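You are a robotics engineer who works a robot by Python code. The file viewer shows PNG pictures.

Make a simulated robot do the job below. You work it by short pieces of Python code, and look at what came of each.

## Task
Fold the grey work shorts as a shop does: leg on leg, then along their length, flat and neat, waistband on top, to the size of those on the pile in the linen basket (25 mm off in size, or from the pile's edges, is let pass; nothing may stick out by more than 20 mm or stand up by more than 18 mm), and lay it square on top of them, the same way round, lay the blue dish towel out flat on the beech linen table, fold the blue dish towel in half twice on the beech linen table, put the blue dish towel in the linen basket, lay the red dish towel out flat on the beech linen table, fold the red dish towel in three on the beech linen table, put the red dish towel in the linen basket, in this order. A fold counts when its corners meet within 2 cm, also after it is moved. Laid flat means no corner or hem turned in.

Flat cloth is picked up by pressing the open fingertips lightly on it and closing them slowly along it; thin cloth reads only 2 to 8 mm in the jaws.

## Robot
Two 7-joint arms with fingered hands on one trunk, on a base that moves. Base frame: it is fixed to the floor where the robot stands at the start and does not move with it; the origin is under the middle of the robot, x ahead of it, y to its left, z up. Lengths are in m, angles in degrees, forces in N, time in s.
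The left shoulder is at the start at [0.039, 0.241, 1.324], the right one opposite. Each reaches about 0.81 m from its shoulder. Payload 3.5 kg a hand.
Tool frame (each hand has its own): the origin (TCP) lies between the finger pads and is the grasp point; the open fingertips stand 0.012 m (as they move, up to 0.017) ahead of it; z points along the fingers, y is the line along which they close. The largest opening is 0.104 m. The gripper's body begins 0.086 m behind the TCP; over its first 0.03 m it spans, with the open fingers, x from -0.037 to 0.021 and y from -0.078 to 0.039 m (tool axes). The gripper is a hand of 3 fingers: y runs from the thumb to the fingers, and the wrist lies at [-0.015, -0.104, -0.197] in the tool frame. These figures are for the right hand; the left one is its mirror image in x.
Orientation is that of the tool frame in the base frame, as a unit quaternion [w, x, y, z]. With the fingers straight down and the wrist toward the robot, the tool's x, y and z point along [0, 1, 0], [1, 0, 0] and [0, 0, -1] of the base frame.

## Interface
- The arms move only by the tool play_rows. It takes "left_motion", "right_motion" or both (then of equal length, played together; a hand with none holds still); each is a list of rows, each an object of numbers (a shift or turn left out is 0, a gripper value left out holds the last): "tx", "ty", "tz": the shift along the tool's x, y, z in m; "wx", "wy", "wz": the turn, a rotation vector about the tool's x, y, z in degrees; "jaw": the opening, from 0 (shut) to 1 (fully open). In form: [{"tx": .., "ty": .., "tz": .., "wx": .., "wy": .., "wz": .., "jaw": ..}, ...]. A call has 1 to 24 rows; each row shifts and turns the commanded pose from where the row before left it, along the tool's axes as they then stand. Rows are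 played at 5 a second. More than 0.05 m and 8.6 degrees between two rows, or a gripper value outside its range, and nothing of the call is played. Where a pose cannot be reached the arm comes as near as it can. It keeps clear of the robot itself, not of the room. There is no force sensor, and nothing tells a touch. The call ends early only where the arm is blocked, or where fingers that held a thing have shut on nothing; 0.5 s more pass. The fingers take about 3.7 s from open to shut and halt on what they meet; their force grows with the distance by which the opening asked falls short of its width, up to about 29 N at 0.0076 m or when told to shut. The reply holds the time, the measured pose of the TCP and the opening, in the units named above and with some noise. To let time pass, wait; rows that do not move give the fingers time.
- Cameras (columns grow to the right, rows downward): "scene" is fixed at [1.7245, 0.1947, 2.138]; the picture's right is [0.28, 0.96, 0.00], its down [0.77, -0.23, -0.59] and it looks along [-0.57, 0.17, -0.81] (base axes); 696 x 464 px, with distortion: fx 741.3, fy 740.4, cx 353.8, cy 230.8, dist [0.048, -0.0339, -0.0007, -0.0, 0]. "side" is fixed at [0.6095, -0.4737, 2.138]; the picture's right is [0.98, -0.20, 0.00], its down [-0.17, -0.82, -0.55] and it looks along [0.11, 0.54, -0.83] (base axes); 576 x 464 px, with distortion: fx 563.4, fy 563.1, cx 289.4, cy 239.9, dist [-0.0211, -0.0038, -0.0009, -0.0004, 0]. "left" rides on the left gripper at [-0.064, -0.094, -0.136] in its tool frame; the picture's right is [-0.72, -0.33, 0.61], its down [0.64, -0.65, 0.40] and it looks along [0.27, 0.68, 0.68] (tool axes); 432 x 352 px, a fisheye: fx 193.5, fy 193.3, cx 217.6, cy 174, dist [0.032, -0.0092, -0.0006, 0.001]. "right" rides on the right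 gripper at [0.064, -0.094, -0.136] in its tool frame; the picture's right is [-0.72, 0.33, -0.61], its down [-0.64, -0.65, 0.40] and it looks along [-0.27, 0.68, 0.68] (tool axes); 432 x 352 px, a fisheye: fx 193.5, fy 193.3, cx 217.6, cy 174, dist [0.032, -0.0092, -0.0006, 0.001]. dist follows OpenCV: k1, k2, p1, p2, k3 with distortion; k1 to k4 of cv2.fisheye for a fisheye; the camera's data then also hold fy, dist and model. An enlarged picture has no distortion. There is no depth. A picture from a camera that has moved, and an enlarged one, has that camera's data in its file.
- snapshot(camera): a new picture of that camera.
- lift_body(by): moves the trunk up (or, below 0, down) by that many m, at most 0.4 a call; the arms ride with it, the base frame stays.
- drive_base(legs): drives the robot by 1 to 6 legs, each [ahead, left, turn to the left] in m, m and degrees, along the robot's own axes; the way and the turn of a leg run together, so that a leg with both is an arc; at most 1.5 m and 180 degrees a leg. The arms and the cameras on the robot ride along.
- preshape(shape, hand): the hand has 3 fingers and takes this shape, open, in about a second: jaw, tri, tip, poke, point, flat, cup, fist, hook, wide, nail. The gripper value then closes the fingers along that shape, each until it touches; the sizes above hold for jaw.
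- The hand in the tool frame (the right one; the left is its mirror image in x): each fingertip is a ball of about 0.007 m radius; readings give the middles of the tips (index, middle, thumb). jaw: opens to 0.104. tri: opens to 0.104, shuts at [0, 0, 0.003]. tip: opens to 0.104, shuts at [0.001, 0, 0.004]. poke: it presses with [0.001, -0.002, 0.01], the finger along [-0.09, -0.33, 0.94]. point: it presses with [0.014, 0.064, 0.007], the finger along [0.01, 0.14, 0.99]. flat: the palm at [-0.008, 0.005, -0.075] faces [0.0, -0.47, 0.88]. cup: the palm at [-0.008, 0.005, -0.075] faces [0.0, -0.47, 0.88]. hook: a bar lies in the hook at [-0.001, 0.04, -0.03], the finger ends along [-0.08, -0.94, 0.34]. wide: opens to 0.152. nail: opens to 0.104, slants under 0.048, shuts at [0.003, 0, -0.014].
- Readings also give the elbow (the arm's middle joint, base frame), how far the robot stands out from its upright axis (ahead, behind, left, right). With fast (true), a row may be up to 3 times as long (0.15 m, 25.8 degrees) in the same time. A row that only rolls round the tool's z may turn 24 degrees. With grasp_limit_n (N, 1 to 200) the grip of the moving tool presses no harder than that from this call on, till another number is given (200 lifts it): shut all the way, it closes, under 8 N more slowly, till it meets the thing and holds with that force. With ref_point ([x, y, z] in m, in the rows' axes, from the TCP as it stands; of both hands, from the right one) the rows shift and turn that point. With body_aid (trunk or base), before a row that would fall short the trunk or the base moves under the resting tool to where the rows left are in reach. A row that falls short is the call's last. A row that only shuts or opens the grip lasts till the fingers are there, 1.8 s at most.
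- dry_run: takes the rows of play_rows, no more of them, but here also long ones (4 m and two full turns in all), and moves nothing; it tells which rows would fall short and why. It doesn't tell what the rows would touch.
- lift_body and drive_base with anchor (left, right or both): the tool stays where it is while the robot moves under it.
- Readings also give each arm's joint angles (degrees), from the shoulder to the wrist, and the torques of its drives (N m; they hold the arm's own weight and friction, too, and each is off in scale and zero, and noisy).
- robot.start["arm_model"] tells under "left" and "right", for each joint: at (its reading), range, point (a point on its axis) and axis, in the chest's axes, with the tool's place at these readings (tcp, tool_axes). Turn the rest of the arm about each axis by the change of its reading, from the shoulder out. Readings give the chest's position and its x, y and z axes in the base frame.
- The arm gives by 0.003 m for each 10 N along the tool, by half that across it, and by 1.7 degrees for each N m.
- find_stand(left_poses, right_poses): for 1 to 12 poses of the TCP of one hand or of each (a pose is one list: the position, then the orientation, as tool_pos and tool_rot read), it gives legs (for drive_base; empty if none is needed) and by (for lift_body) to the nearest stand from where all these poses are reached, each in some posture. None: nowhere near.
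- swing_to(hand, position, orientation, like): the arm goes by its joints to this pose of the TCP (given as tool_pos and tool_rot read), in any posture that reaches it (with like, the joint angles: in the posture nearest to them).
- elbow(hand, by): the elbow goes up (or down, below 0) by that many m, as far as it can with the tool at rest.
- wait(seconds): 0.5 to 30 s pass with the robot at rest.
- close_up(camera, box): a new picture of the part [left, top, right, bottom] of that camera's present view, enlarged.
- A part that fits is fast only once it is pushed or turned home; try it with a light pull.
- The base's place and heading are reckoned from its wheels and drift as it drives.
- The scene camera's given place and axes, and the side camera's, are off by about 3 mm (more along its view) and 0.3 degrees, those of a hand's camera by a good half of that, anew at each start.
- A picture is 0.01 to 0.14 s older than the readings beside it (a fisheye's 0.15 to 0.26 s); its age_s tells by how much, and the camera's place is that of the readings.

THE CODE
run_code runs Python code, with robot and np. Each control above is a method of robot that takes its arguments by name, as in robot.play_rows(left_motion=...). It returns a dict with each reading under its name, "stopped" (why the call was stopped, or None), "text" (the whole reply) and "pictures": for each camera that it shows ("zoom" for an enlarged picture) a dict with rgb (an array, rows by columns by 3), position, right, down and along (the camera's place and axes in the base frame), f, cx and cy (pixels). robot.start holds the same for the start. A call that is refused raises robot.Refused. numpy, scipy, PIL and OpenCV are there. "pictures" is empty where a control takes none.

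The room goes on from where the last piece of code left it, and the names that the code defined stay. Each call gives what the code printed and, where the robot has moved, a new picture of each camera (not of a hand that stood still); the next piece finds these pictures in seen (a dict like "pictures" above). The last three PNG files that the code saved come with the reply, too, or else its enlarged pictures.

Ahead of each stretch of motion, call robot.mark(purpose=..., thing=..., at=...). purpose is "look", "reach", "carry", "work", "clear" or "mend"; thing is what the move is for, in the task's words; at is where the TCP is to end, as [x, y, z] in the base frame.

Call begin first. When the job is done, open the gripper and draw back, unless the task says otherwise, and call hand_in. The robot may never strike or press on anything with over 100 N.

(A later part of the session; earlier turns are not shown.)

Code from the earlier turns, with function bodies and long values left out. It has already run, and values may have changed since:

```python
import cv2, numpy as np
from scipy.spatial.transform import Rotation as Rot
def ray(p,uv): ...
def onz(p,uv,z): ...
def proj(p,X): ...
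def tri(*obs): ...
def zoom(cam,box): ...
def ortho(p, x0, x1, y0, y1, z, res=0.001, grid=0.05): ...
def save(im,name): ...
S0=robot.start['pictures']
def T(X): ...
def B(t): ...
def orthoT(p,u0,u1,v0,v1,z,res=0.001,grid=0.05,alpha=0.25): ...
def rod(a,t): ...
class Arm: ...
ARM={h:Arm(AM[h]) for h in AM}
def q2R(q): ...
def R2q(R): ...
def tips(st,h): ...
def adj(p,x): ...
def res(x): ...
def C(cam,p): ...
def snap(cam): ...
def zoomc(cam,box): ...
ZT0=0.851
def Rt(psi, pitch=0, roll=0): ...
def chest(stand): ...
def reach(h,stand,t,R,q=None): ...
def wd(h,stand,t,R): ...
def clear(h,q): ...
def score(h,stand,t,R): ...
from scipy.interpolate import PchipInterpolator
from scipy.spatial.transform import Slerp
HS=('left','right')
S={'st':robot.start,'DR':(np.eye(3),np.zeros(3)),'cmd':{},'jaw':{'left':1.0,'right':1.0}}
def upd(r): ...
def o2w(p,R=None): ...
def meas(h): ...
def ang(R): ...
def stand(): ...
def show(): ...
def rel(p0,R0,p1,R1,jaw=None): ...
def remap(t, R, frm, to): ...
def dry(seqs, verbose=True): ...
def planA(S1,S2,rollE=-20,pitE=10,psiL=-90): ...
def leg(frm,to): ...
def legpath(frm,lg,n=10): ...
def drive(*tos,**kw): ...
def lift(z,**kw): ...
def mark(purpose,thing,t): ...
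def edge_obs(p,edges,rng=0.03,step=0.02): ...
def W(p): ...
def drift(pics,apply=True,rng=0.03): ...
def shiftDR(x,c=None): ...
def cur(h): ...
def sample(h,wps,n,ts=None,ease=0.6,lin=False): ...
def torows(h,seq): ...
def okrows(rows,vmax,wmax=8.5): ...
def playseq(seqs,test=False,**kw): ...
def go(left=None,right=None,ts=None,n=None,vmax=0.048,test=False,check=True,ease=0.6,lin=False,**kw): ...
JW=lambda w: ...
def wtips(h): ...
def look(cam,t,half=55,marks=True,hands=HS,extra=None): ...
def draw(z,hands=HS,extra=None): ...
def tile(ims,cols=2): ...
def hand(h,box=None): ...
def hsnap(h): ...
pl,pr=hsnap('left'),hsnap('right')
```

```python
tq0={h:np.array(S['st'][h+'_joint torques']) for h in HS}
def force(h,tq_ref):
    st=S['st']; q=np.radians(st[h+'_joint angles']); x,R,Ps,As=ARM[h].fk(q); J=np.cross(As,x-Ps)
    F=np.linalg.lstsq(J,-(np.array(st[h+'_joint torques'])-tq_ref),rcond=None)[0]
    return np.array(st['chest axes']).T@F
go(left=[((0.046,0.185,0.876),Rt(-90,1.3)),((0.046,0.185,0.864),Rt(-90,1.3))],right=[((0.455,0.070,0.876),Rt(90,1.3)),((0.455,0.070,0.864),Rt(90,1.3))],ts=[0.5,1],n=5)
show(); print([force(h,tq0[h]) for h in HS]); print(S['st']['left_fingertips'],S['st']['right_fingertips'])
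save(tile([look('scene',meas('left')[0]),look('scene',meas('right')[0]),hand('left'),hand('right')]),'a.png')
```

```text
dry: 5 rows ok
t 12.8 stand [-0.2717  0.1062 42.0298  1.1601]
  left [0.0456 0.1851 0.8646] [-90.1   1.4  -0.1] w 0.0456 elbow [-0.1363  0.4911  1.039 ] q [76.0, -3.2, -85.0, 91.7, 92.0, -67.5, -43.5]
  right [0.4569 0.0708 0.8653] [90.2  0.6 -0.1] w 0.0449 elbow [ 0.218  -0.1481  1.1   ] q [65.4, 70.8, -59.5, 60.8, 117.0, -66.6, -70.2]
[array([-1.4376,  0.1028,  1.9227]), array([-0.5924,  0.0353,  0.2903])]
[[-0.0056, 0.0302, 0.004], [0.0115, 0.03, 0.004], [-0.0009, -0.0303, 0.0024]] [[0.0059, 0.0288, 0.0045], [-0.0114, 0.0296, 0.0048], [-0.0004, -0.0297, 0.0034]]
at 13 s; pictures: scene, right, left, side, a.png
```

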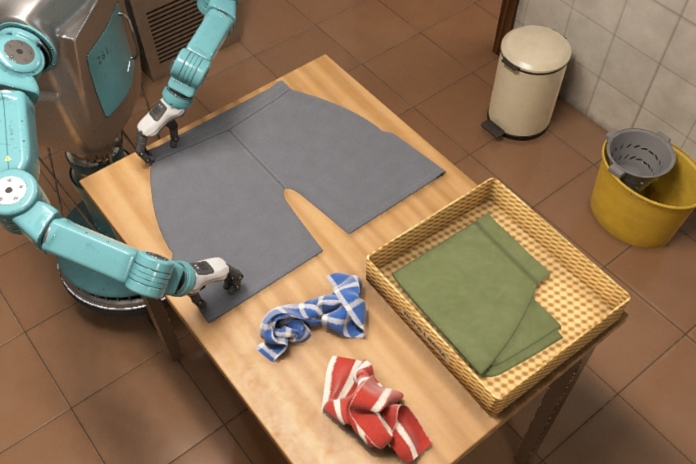

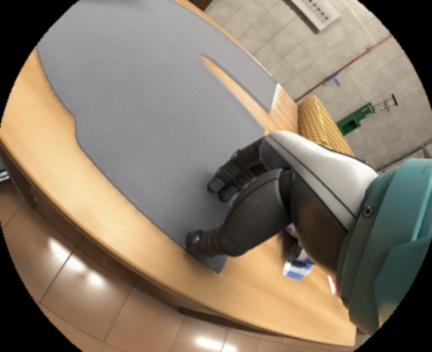

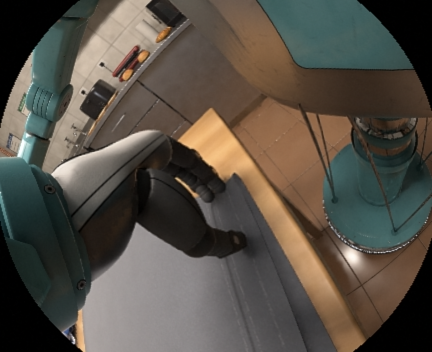

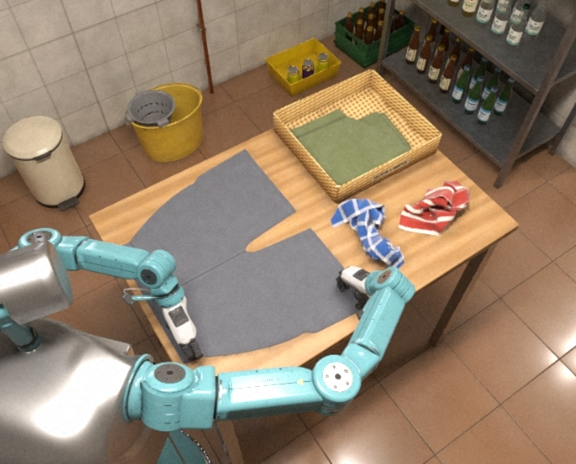

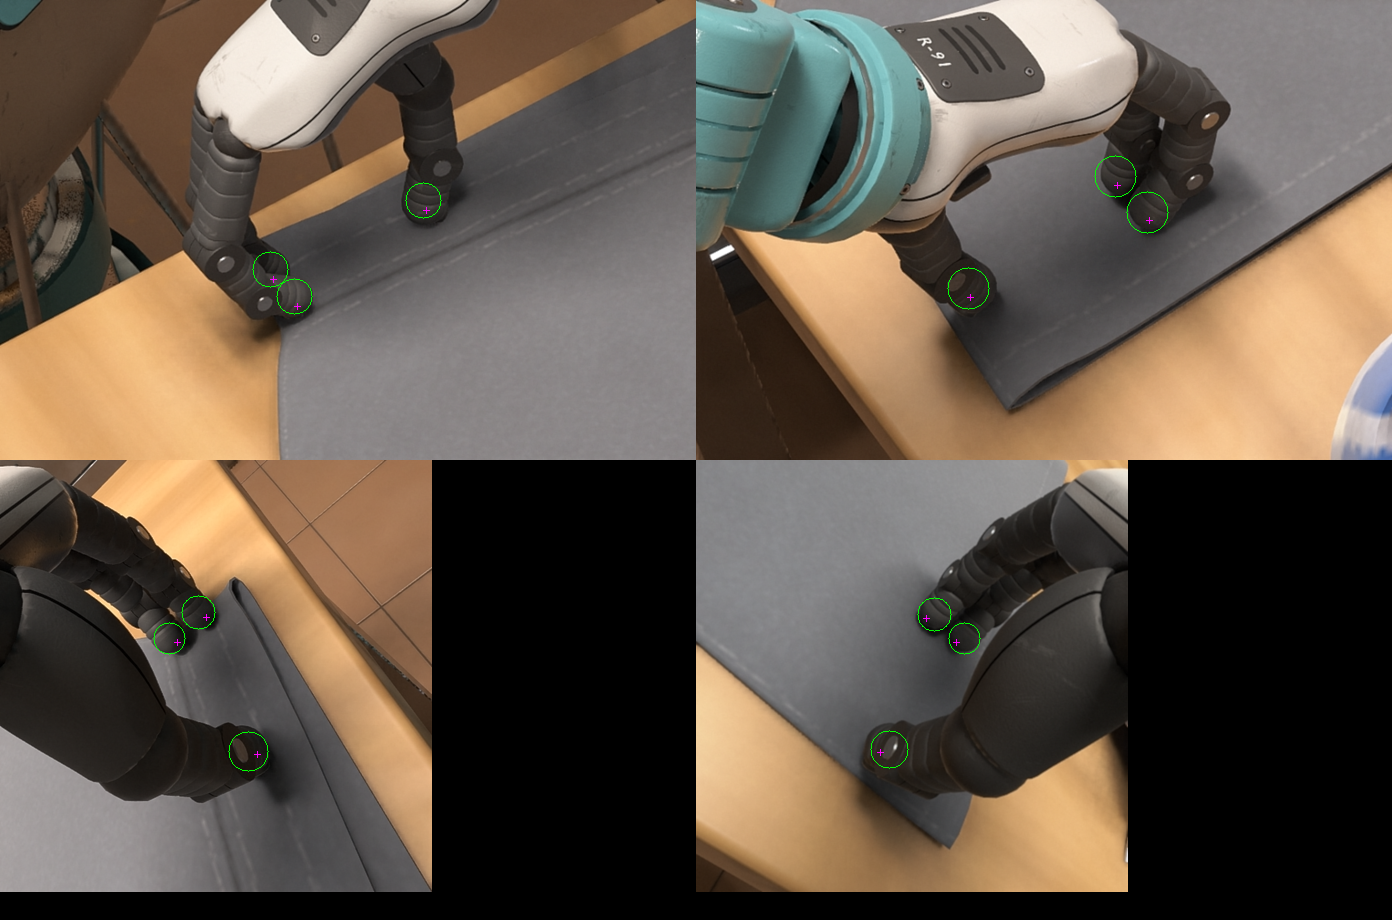

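```python
tq0={h:np.array(S['st'][h+'_joint torques']) for h in HS}
go(left=[((0.046,0.185,0.8615),)],right=[((0.455,0.070,0.8605),)],n=2,check=False)
show(); print([force(h,tq0[h]) for h in HS]); print(S['st']['left_fingertips'],S['st']['right_fingertips'])
save(tile([look('scene',meas('left')[0]),look('scene',meas('right')[0]),hand('left'),hand('right')]),'a.png')
```

```text
t 13.6 stand [-0.2717  0.1062 42.0298  1.1611]
  left [0.0452 0.1846 0.8641] [-90.2   1.3  -0. ] w 0.0452 elbow [-0.1343  0.4936  1.048 ] q [77.8, -3.1, -87.1, 91.5, 93.8, -65.2, -43.7]
  right [0.4569 0.0709 0.8635] [90.1  0.7 -0.2] w 0.0449 elbow [ 0.2184 -0.1471  1.099 ] q [65.1, 70.5, -59.5, 60.4, 117.1, -66.3, -70.5]
[array([ 1.156, -0.673,  2.317]), array([0.6911, 1.1501, 1.7126])]
[[-0.006, 0.0294, 0.0043], [0.0115, 0.0296, 0.0046], [-0.0001, -0.0316, 0.0029]] [[0.0059, 0.0288, 0.0045], [-0.0114, 0.0296, 0.0048], [-0.0004, -0.0297, 0.0034]]
at 14 s; pictures: scene, side, a.png
```

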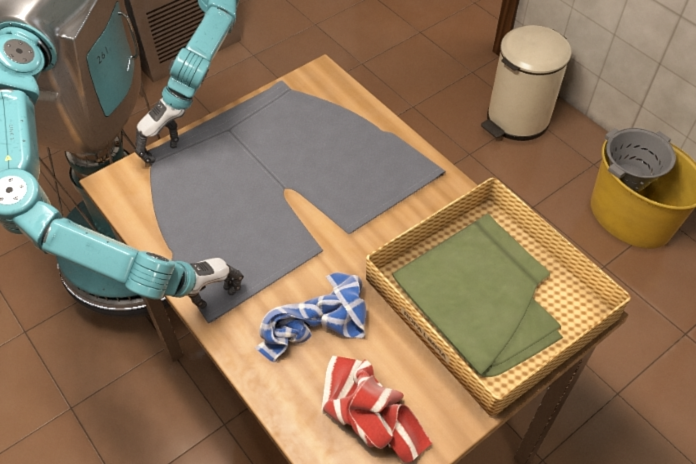

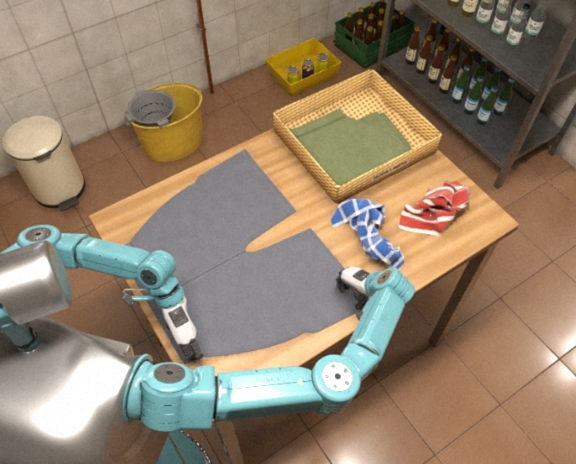

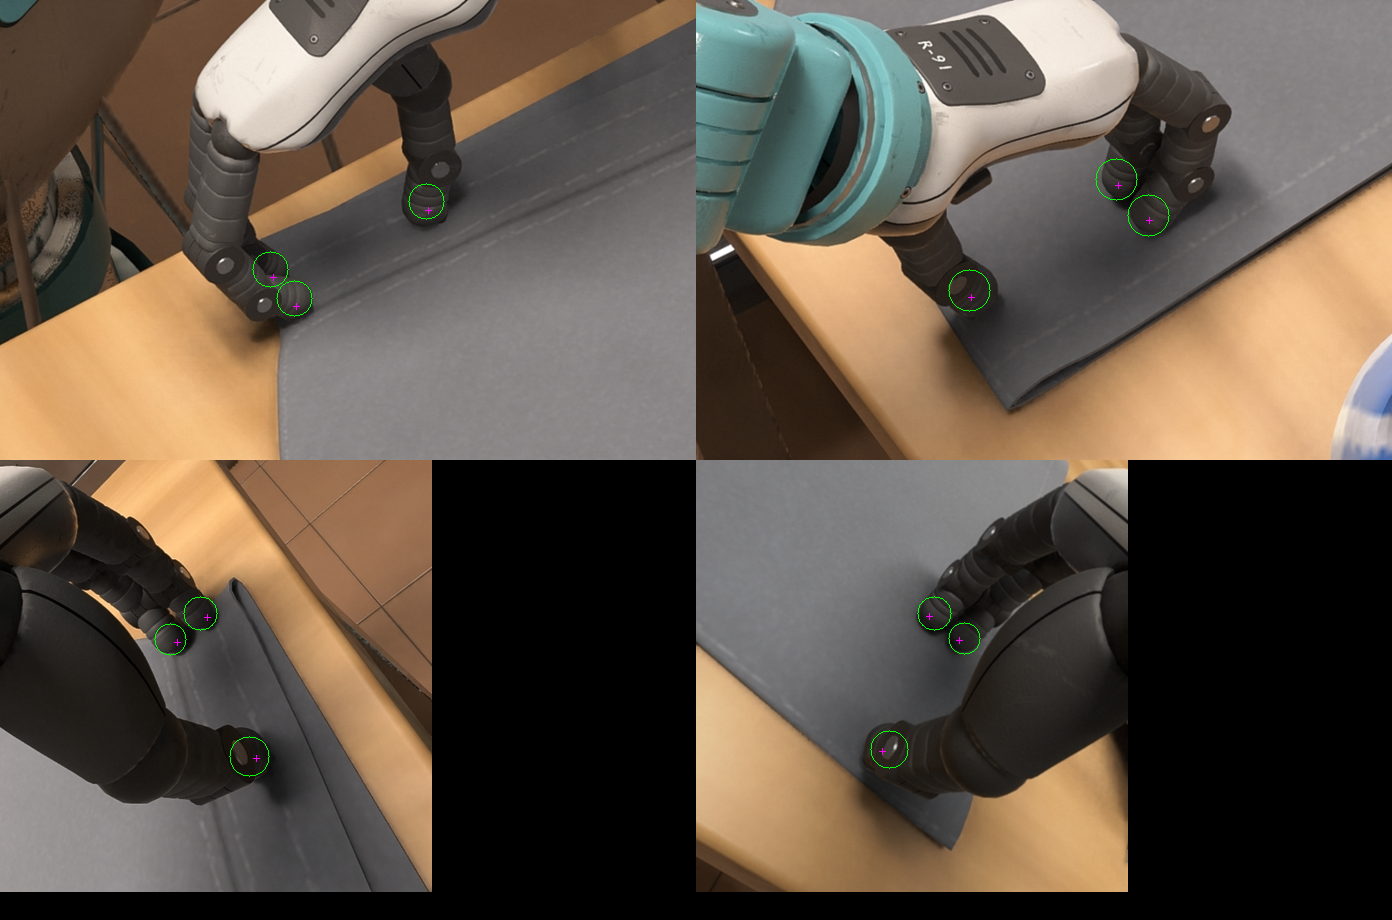

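```python
mark('work','grey work shorts',(0.455,0.09,0.862))
r=go(left=[((0.046,0.205,0.8618),None,0.0)],right=[((0.455,0.090,0.861),None,0.0)],n=10,ease=0,check=False)
show(); print(S['st']['left_fingertips'],S['st']['right_fingertips'])
save(tile([look('scene',meas('left')[0]),look('scene',meas('right')[0]),hand('left'),hand('right')]),'a.png')
```

```text
t 16.1 stand [-0.2717  0.1062 42.0298  1.1605]
  left [0.0461 0.2042 0.8631] [-90.1   1.6  -0.1] w 0.0082 elbow [-0.1414  0.5059  1.049 ] q [78.3, -0.4, -86.9, 91.8, 95.8, -65.4, -46.4]
  right [0.4564 0.0906 0.8635] [90.1  0.7 -0.1] w 0.0059 elbow [ 0.2219 -0.1378  1.096 ] q [66.3, 68.5, -59.6, 60.9, 115.0, -65.7, -67.9]
[[-0.0046, 0.0103, 0.0027], [0.0118, 0.0088, 0.003], [0.0007, -0.005, 0.0001]] [[0.0087, 0.0084, 0.0028], [-0.0108, 0.0082, 0.0032], [0.0007, -0.0027, -0.0007]]
at 16 s; pictures: scene, right, left, side, a.png
```

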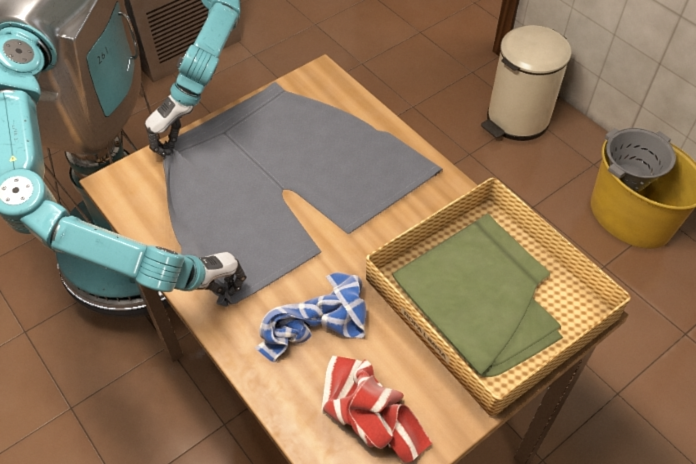

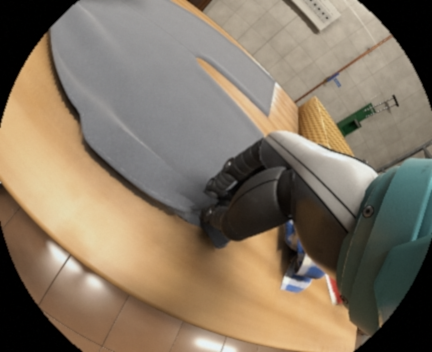

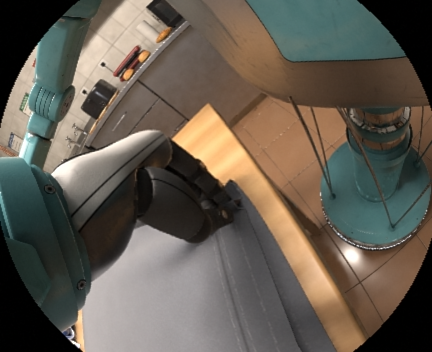

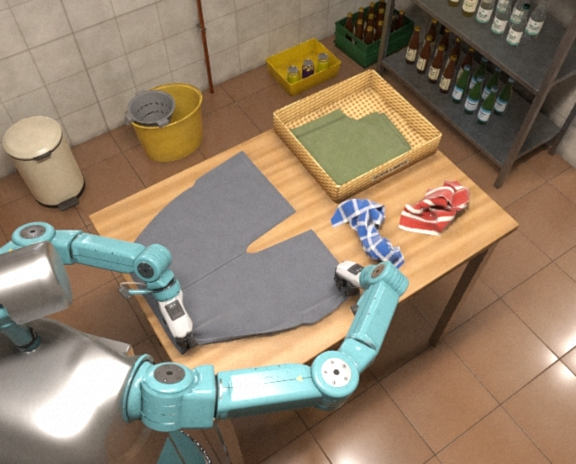

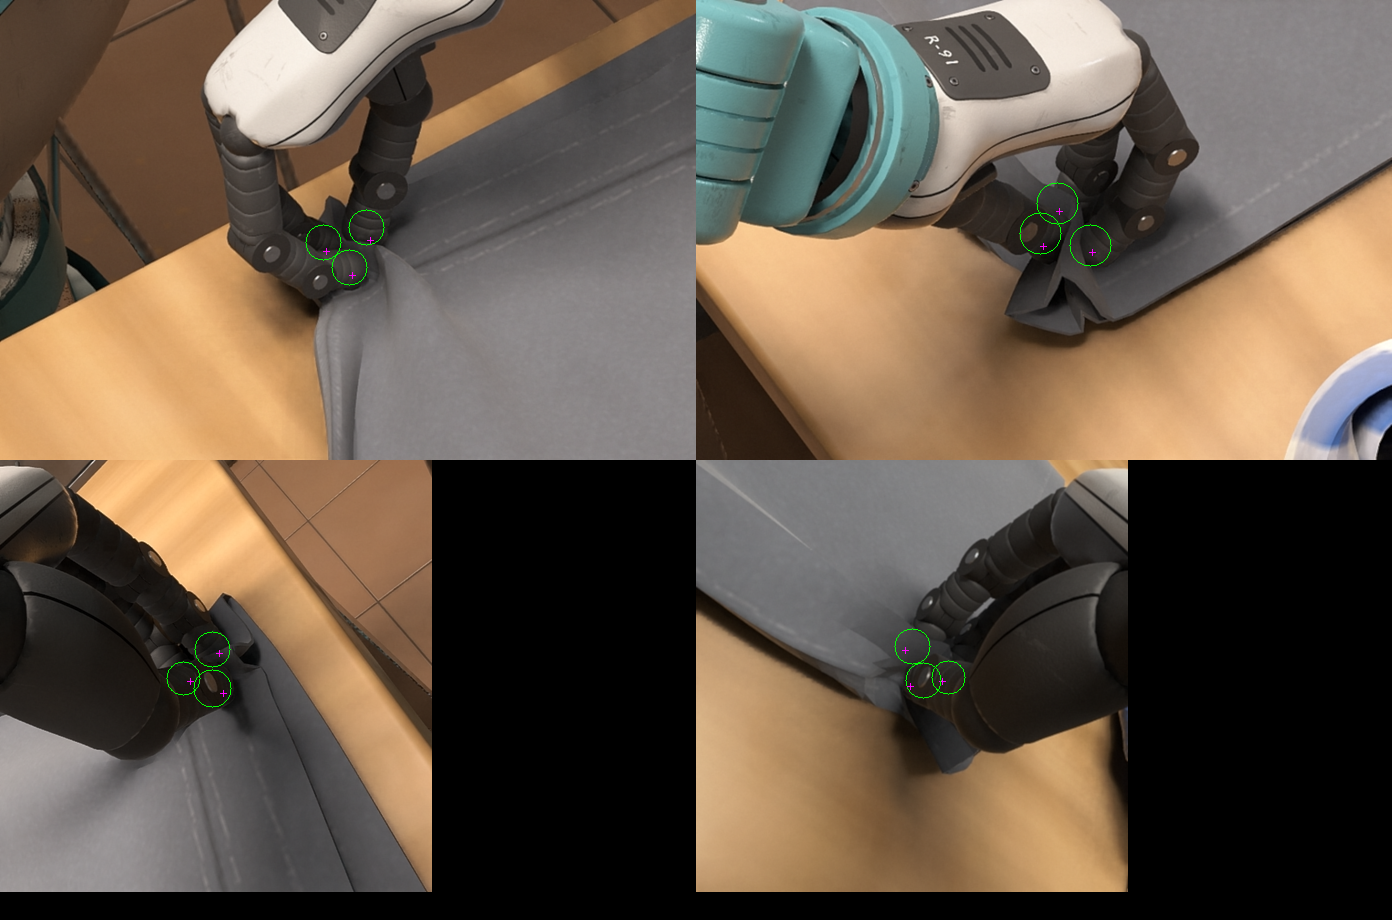

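```python
def top(u0,u1,v0,v1,z=0.856,res=0.001,cams=('scene','side'),grid=0.05,alpha=0.2):
    ims=[]
    for cam in cams:
        if cam in HS: p=W(hsnap(cam))
        else:
            p=C(cam,S0[cam]); c=proj(p,B(np.array([[u0,v0,z],[u0,v1,z],[u1,v0,z],[u1,v1,z]]))); Wd,H=p['rgb'].shape[1::-1]
            box=[max(0,c[:,0].min()),max(0,c[:,1].min()),min(Wd,c[:,0].max()),min(H,c[:,1].max())]
            p=zoomc(cam,box)
        S['t'+cam]=p; ims.append(orthoT(p,u0,u1,v0,v1,z,res=res,grid=grid,alpha=alpha))
    return np.hstack(ims)
save(top(-0.02,0.56,0.0,0.70),'a.png')
```

```text
at 16 s; pictures: a.png
```

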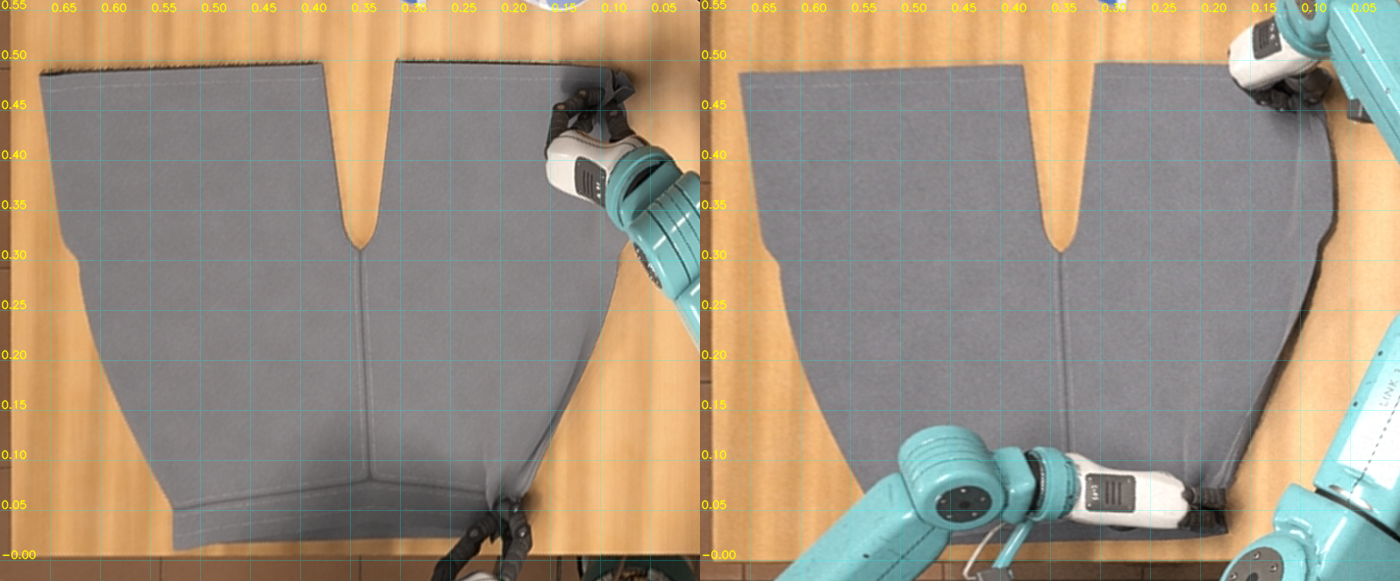

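```python
S1=tuple(stand()); S2=(-0.258,0.275,48.5,S1[3])
hm=(0.452,0.222,1.025); wm=(0.050,0.232,0.922)
h2=remap(hm,Rt(87,0,-8),S1,S2); w2=remap(wm,Rt(-93,5),S1,S2); print(h2[0],w2[0])
endR=((0.450,0.590,0.885),Rt(90,-5,-28)); endL=((0.041,0.455,0.885),Rt(-90,15))
print(wd('right',S2,*endR),wd('right',S2,(0.44,0.63,0.90),Rt(90,5,-28)))
r=dry({'right':[(S1,hm,Rt(87,0,-8)),(S2,*endR),(S2,(0.44,0.63,0.90),Rt(90,5,-28))],'left':[(S1,wm,Rt(-93,5)),(S2,*endL),(S2,(0.041,0.52,0.90),Rt(-90,15))]})
if 'every row' in r['text']:
    mark('work','grey work shorts',endR[0])
    go(left=[((0.048,0.212,0.888),Rt(-91,2)),(wm,Rt(-93,5))],right=[((0.454,0.125,0.93),Rt(89,0,-3)),(hm,Rt(87,0,-8))],ts=[0.4,1],n=10)
    show()
```

```text
[0.4481 0.4716 1.025 ] [0.0475 0.4362 0.922 ]
0.5602879279128792 0.5587672549003769
every row is in reach
left fingertips at the last pose, as now bent (base frame): [[0.441, 0.208, 0.898], [0.458, 0.213, 0.898], [0.443, 0.224, 0.897]]
right fingertips at the last pose, as now bent (base frame): [[0.798, 0.432, 0.896], [0.814, 0.434, 0.905], [0.806, 0.422, 0.901]]
dry: 10 rows ok
t 18.9 stand [-0.2717  0.1062 42.0298  1.1602]
  left [0.05   0.2325 0.922 ] [-92.9   5.1  -0.5] w 0.0016 elbow [-0.1455  0.5235  1.069 ] q [81.7, 2.5, -79.1, 91.5, 104.5, -72.7, -51.4]
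  right [0.4526 0.2232 1.0262] [86.8 -0.4 -8.1] w 0.0012 elbow [ 0.249  -0.0721  1.144 ] q [91.2, 57.6, -62.0, 70.7, 93.3, -73.7, -37.0]
at 19 s; pictures: scene, right, left, side
```

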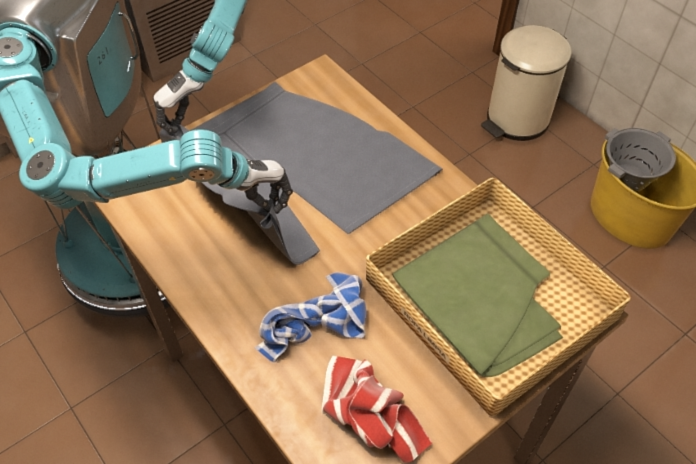

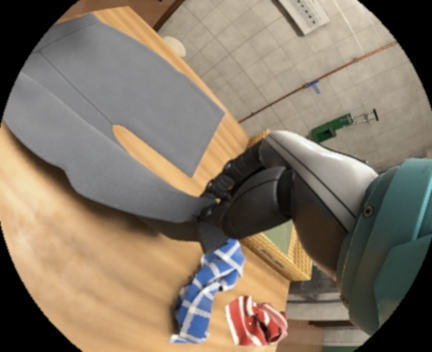

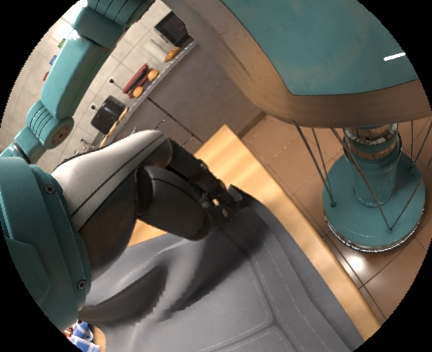

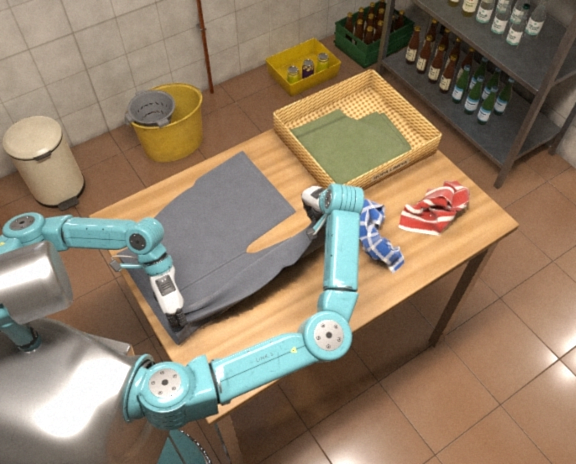

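```python
print(S['st']['left_fingertips'],S['st']['right_fingertips'])
save(tile([look('scene',(0.3,0.25,0.92),110,marks=False),look('side',(0.25,0.25,0.92),110,marks=False),cv2.resize(zoom('left',[60,150,330,352])['rgb'],None,fx=1.3,fy=1.3),cv2.resize(zoom('right',[0,20,290,270])['rgb'],None,fx=1.3,fy=1.3)]),'a.png')
```

```text
[[-0.0056, 0.0086, 0.004], [0.0108, 0.0067, 0.0027], [-0.0011, -0.004, 0.0012]] [[0.0073, 0.0082, 0.0044], [-0.0118, 0.0067, 0.0037], [-0.0004, -0.0036, 0.0006]]
at 19 s; pictures: a.png
```

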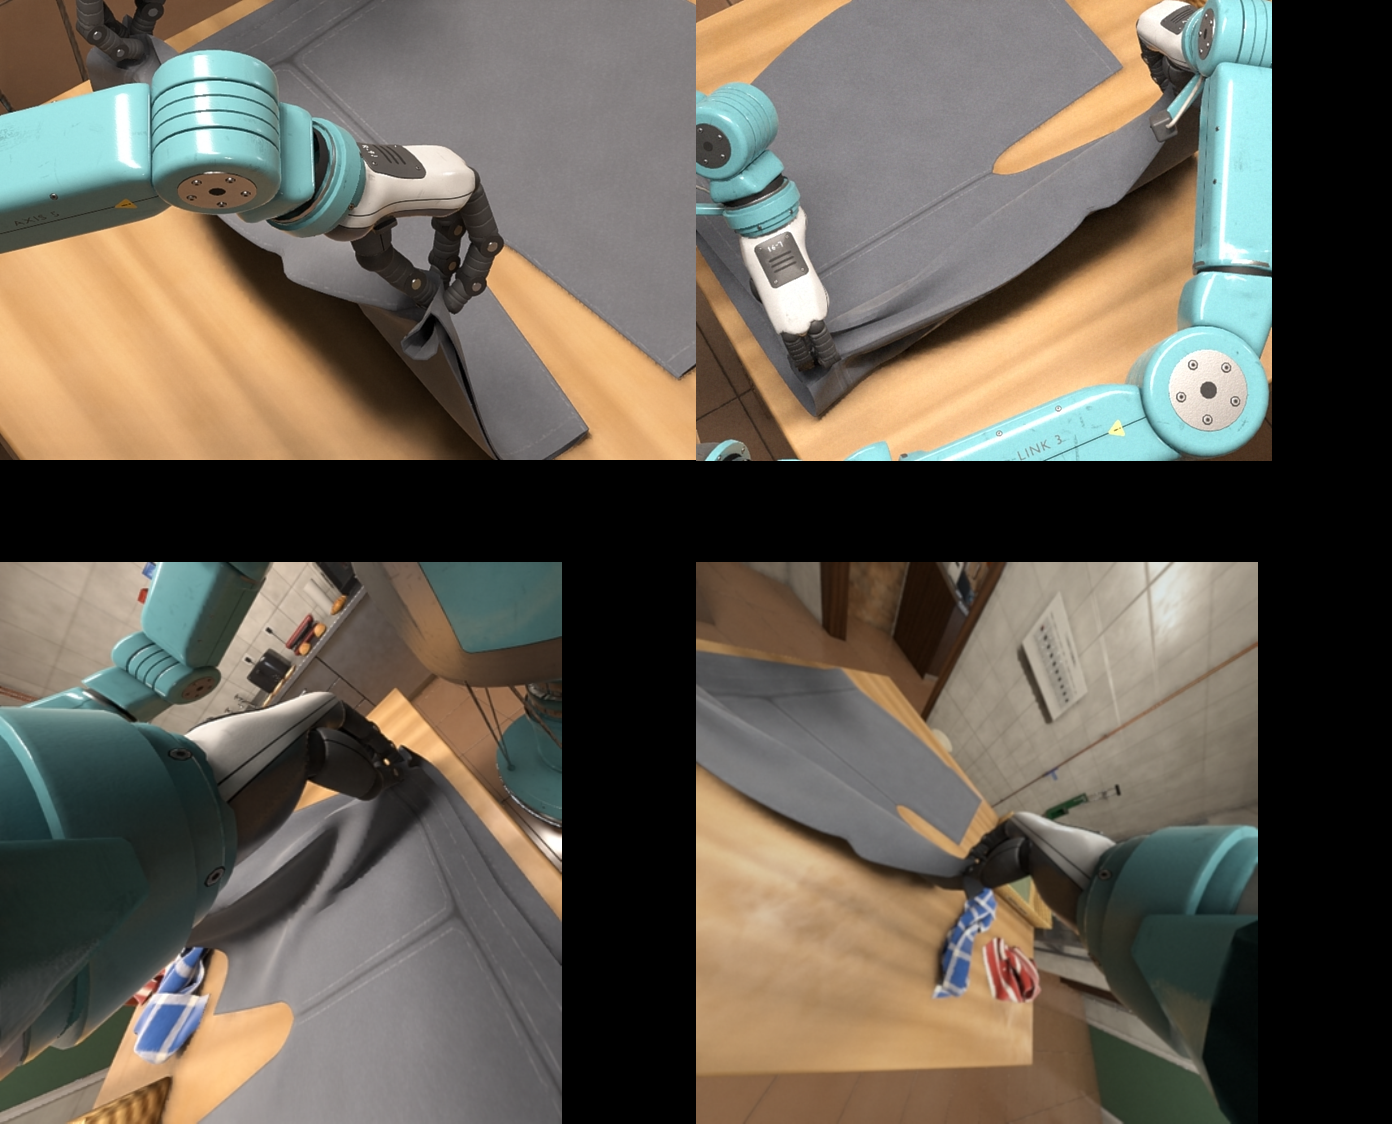

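```python
r=drive(S2); show()
pl,pr=hsnap('left'),hsnap('right')
x=drift([pl,pr],apply=False)
save(tile([look('scene',(0.3,0.42,0.92),110),look('side',(0.25,0.42,0.92),110)]),'a.png')
```

```text
t 21.2 stand [-0.2588  0.2778 48.8298  1.1602]
  left [0.0441 0.4372 0.9224] [-86.1   5.4  -0. ] w 0.0016 elbow [-0.1859  0.7046  1.068 ] q [81.6, 2.6, -79.0, 91.8, 104.4, -72.4, -51.5]
  right [0.445  0.4762 1.0259] [93.6 -0.3 -8. ] w 0.0012 elbow [0.2777 0.1587 1.143 ] q [91.2, 57.6, -62.0, 70.7, 93.3, -73.6, -37.1]
drift [-0.0003 -0.0033] 0.3514207880146462 n 56 inl [(0.0, 24), (0.9955, 0), (-0.003, 10), (0.6935, 22)]
at 21 s; pictures: scene, right, left, side, a.png
```

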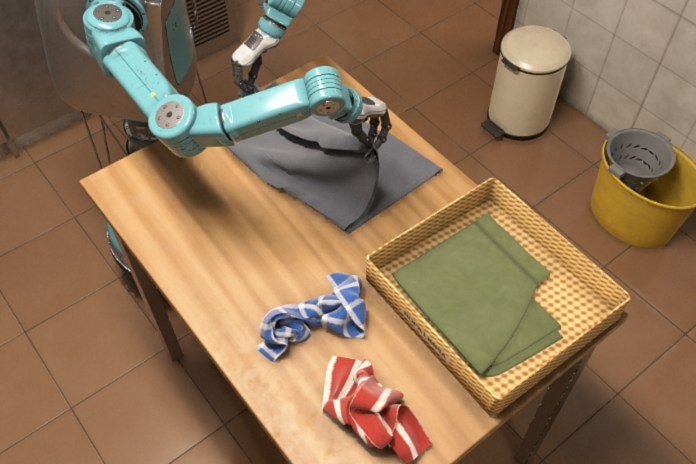

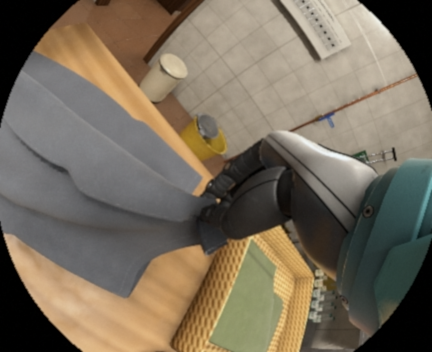

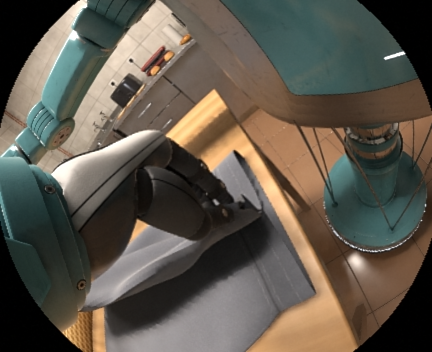

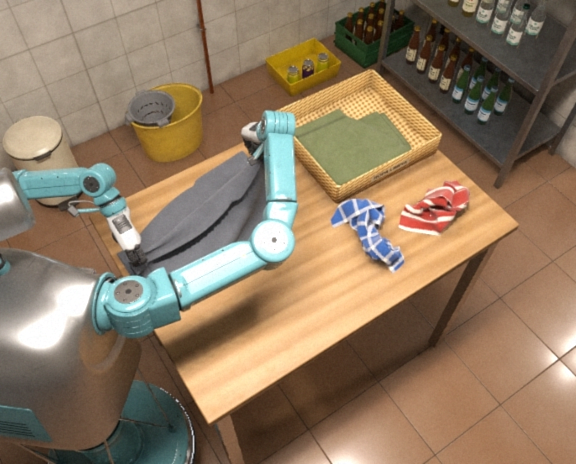

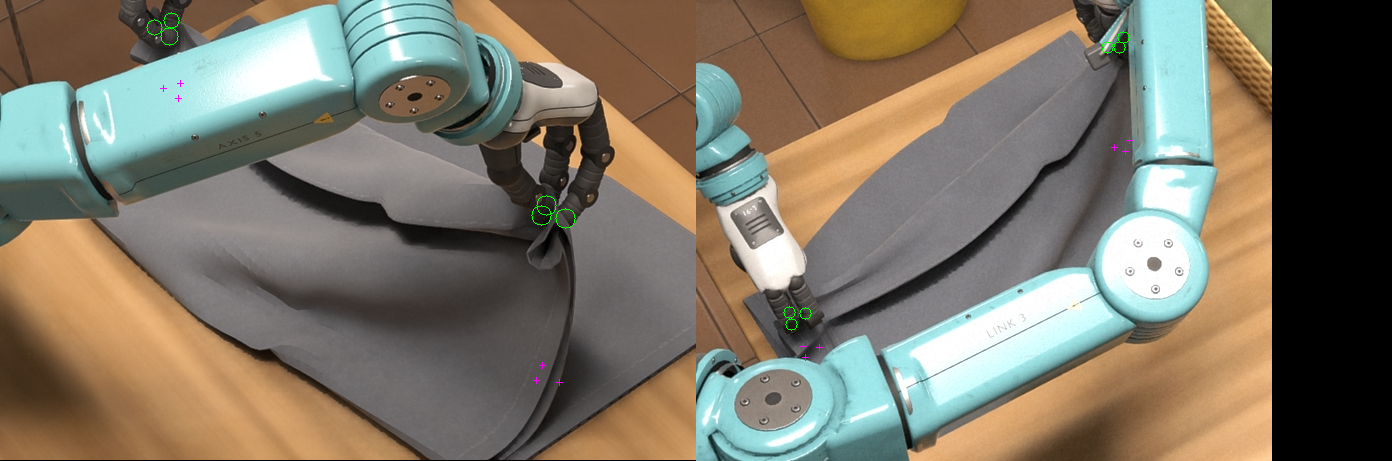

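```python
shiftDR(x)
show()
tl,Rl=meas('left'); tr,Rr_=meas('right')
for S3 in ((-0.255,0.44,45,1.16),(-0.255,0.50,42,1.16),(-0.255,0.52,36,1.16),(-0.255,0.56,38,1.16)):
    print(S3,[round(wd('right',S3,(0.45,0.585,0.90),Rt(90,p,-15)),3) for p in (-30,-45,-60)],round(wd('right',S3,tr,Rr_),3),round(wd('left',S3,tl,Rl),3),round(wd('left',S3,(0.041,0.455,0.89),Rt(-90,42)),3))
    r=dry({'right':[(S3,tr,Rr_),(S3,(0.45,0.585,0.90),Rt(90,-55,-15))],'left':[(S3,tl,Rl),(S3,(0.041,0.455,0.89),Rt(-90,42))]},verbose=False); print(r['text'].split('left fingertips')[0])
save(top(-0.02,0.56,0.25,0.72,cams=('scene','left','right')),'a.png')
```

```text
t 21.2 stand [-0.2591  0.2745 49.1812  1.1602]
  left [0.0428 0.4358 0.9224] [-85.8   5.4  -0. ] w 0.0016 elbow [-0.1888  0.7017  1.068 ] q [81.6, 2.6, -79.0, 91.8, 104.4, -72.4, -51.5]
  right [0.4434 0.4772 1.0259] [94.  -0.3 -8. ] w 0.0012 elbow [0.2781 0.1587 1.143 ] q [91.2, 57.6, -62.0, 70.7, 93.3, -73.6, -37.1]
(-0.255, 0.44, 45, 1.16) [np.float64(0.557), np.float64(0.59), np.float64(0.625)] 0.505 0.456 0.493
every row is in reach

(-0.255, 0.5, 42, 1.16) [np.float64(0.539), np.float64(0.568), np.float64(0.6)] 0.508 0.462 0.485
every row is in reach

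(-0.255, 0.52, 36, 1.16) [np.float64(0.554), np.float64(0.582), np.float64(0.613)] 0.525 0.454 0.469
every row is in reach

(-0.255, 0.56, 38, 1.16) [np.float64(0.53), np.float64(0.554), np.float64(0.582)] 0.519 0.476 0.482
left hand would fall short: row 1 (row 1: joint 2 at its end (1 is at the shoulder); short by 0.022 m and 1.0 degrees; another posture of the arm reaches the last pose; with body_aid the robot looks for a place from which the rows are in reach)
at 21 s; pictures: scene, side, a.png
```

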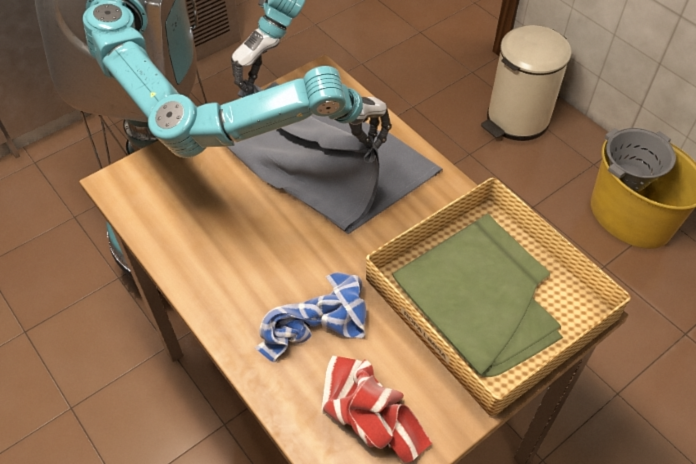

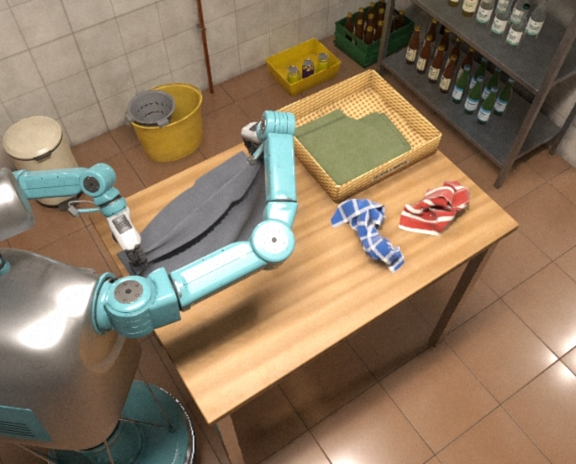

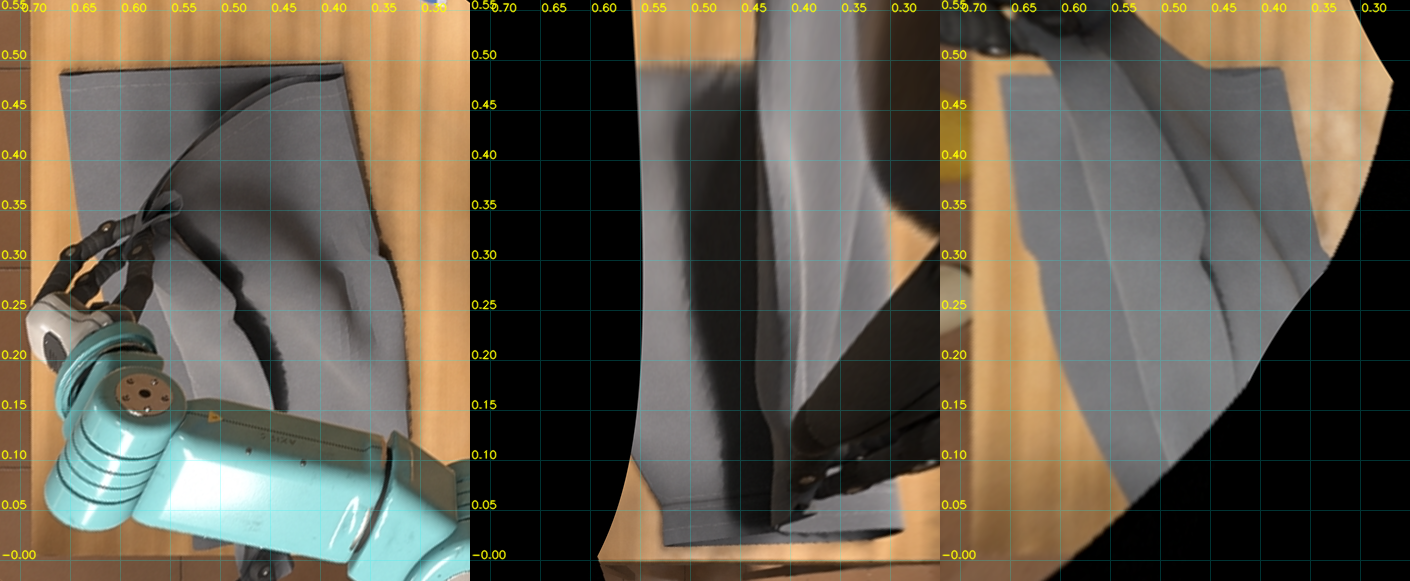

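```python
S2n=stand()
for S3 in ((-0.255,0.47,45,1.16),(-0.255,0.50,43,1.16),(-0.255,0.50,40,1.16)):
    q=np.radians(S['st']['left_joint angles']); out=[]
    for s_ in np.linspace(0,1,6):
        stn=S2n+(np.array(S3)-S2n)*s_; q,e=reach('left',stn,tl,Rl,q); out.append(round(e,4))
    print(S3,out,np.degrees(q).round(0),round(clear('left',q),3))
    for p,ro in ((-45,-20),(-55,-25),(-60,-35)):
        q,e=reach('right',S3,(0.45,0.585,0.90),Rt(90,p,ro),np.radians(S['st']['right_joint angles'])); print('   ',p,ro,round(e,4),np.degrees(q).round(0),round(wd('right',S3,(0.45,0.585,0.90),Rt(90,p,ro)),3))
```

```text
(-0.255, 0.47, 45, 1.16) [np.float64(0.0001), np.float64(0.0), np.float64(0.0), np.float64(0.0), np.float64(0.0), np.float64(0.0)] [ 77. -17. -87.  87.  96. -60. -33.] 0.297
    -45 -20 0.0001 [ 86.  32. -85.  46.  68. -84. -43.] 0.557
    -55 -25 0.0 [ 86.  26. -89.  41.  63. -87. -46.] 0.564
    -60 -35 0.0 [ 85.  29. -93.  53.  57. -87. -45.] 0.545
(-0.255, 0.5, 43, 1.16) [np.float64(0.0001), np.float64(0.0), np.float64(0.0), np.float64(0.0), np.float64(0.0), np.float64(0.0)] [ 78. -20. -88.  86.  94. -58. -29.] 0.287
    -45 -20 0.0001 [ 86.  35. -85.  51.  68. -84. -43.] 0.549
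    -55 -25 0.0002 [ 86.  29. -89.  48.  63. -87. -45.] 0.554
    -60 -35 0.0002 [ 85.  32. -93.  59.  56. -87. -44.] 0.534
(-0.255, 0.5, 40, 1.16) [np.float64(0.0001), np.float64(0.0), np.float64(0.0), np.float64(0.0), np.float64(0.0), np.float64(0.0)] [ 78. -17. -88.  88.  93. -57. -26.] 0.294
    -45 -20 0.0002 [ 86.  28. -85.  43.  68. -83. -46.] 0.561
    -55 -25 0.0001 [ 86.  22. -90.  39.  63. -86. -49.] 0.567
    -60 -35 0.0 [ 85.  26. -93.  52.  57. -86. -47.] 0.547
at 21 s; pictures: none, as the robot has not moved
```

```python
S3=(-0.256,0.49,42,1.16)
r=drive(S3,anchor='both'); show()
pl,pr=hsnap('left'),hsnap('right')
x=drift([pl,pr])
go(left=[((0.041,0.457,0.895),Rt(-85,42))],right=[((0.448,0.545,0.965),Rt(92,-28,-16)),((0.450,0.585,0.903),Rt(90,-55,-25))],ts=None,n=11)
show()
save(top(-0.02,0.56,0.28,0.72,cams=('scene','side')),'a.png')
save(tile([look('scene',(0.3,0.5,0.88),110,marks=False),look('side',(0.25,0.5,0.88),110,marks=False)]),'b.png')
```

```text
t 26.1 stand [-0.2602  0.4891 42.0812  1.1603]
  left [0.0396 0.4367 0.9218] [-85.7   5.4   0.2] w 0.0016 elbow [-0.0827  0.8062  1.073 ] q [81.6, -18.7, -87.5, 93.4, 86.8, -58.7, -20.2]
  right [0.4399 0.4783 1.0257] [94.1 -0.4 -8.1] w 0.0012 elbow [0.2213 0.2097 1.147 ] q [83.2, 77.6, -56.5, 81.2, 107.0, -77.2, -52.2]
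drift [-0.001  -0.0037] 0.05549927244356613 n 55 inl [(0.0, 21), (0.9955, 0), (-0.003, 10), (0.6935, 23)]
dry: 11 rows ok
t 29.0 stand [-0.2611  0.4855 42.1367  1.1603]
  left [0.0414 0.4576 0.8951] [-84.8  42.2  -0.2] w 0.0012 elbow [-0.1781  0.8451  0.953 ] q [56.2, -0.2, -81.5, 92.1, 112.7, -45.1, -67.2]
  right [0.4496 0.5843 0.9033] [ 89.7 -55.3 -25. ] w 0.0008 elbow [0.2522 0.4295 1.112 ] q [89.0, 34.1, -82.2, 60.9, 57.5, -94.0, -40.0]
at 29 s; pictures: scene, right, left, side, a.png, b.png
```

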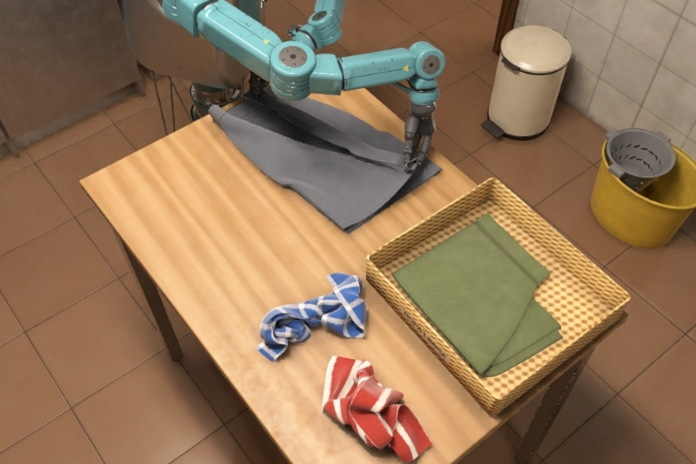

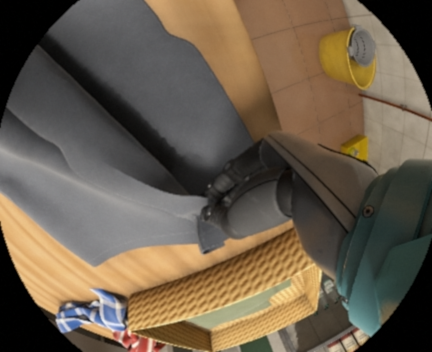

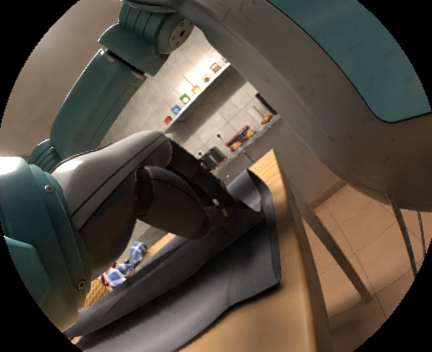

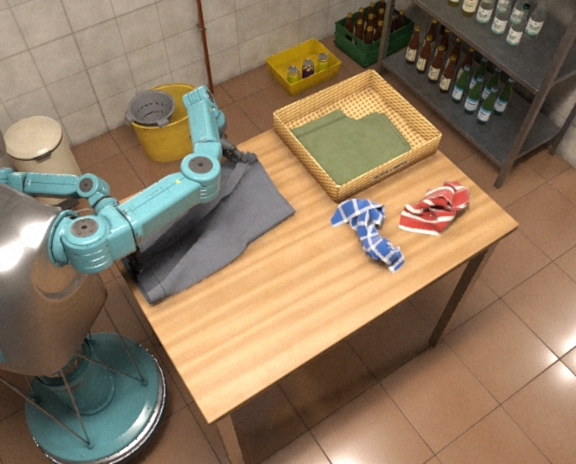

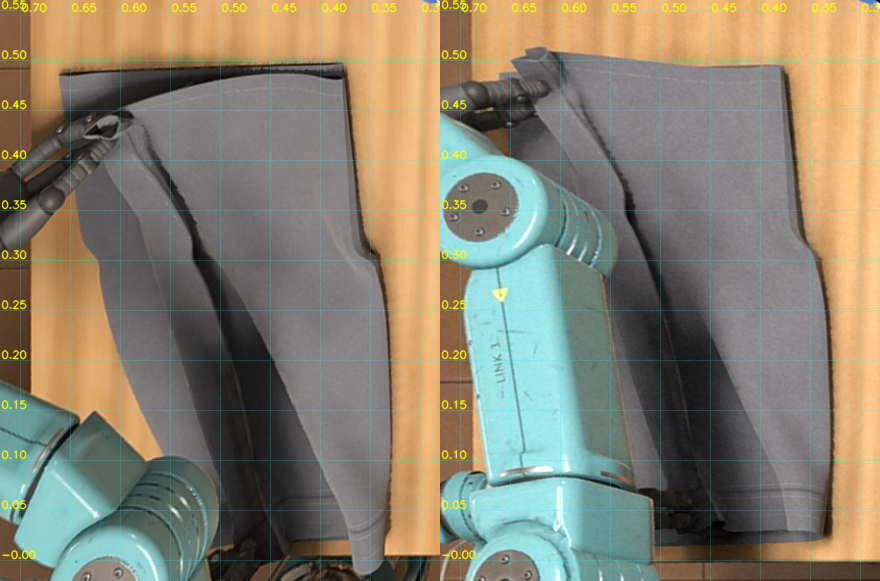

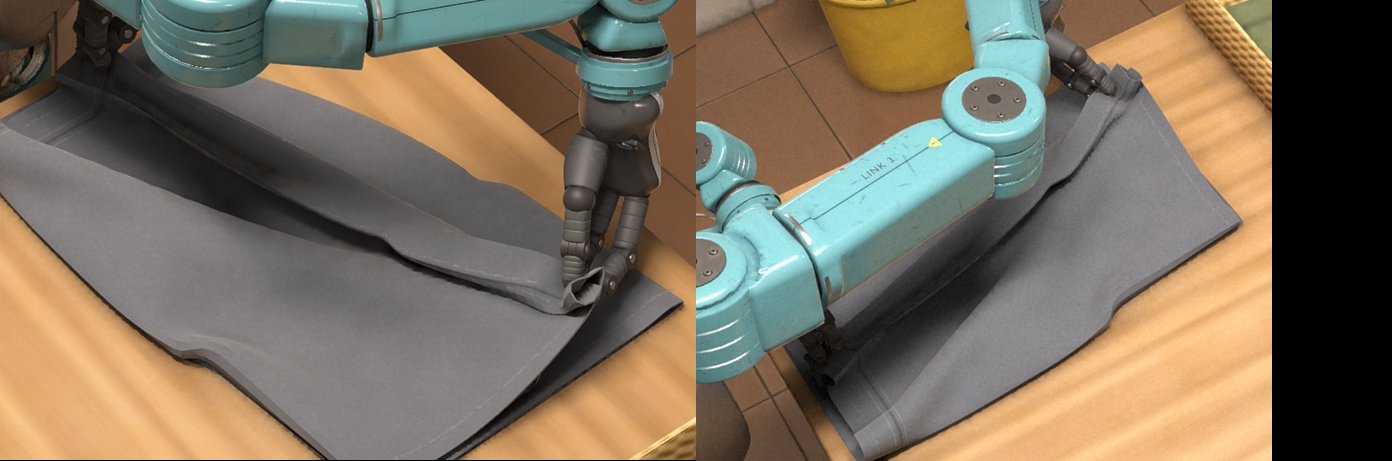

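```python
a=hand('left',[170,120,330,320]); b=look('side',(0.04,0.40,0.88),40); c=look('scene',(0.04,0.40,0.88),50); d=hand('right',[120,140,280,290])
save(tile([cv2.resize(a,None,fx=1.3,fy=1.3),b,c,cv2.resize(d,None,fx=1.3,fy=1.3)]),'a.png')
```

```text
at 29 s; pictures: a.png
```

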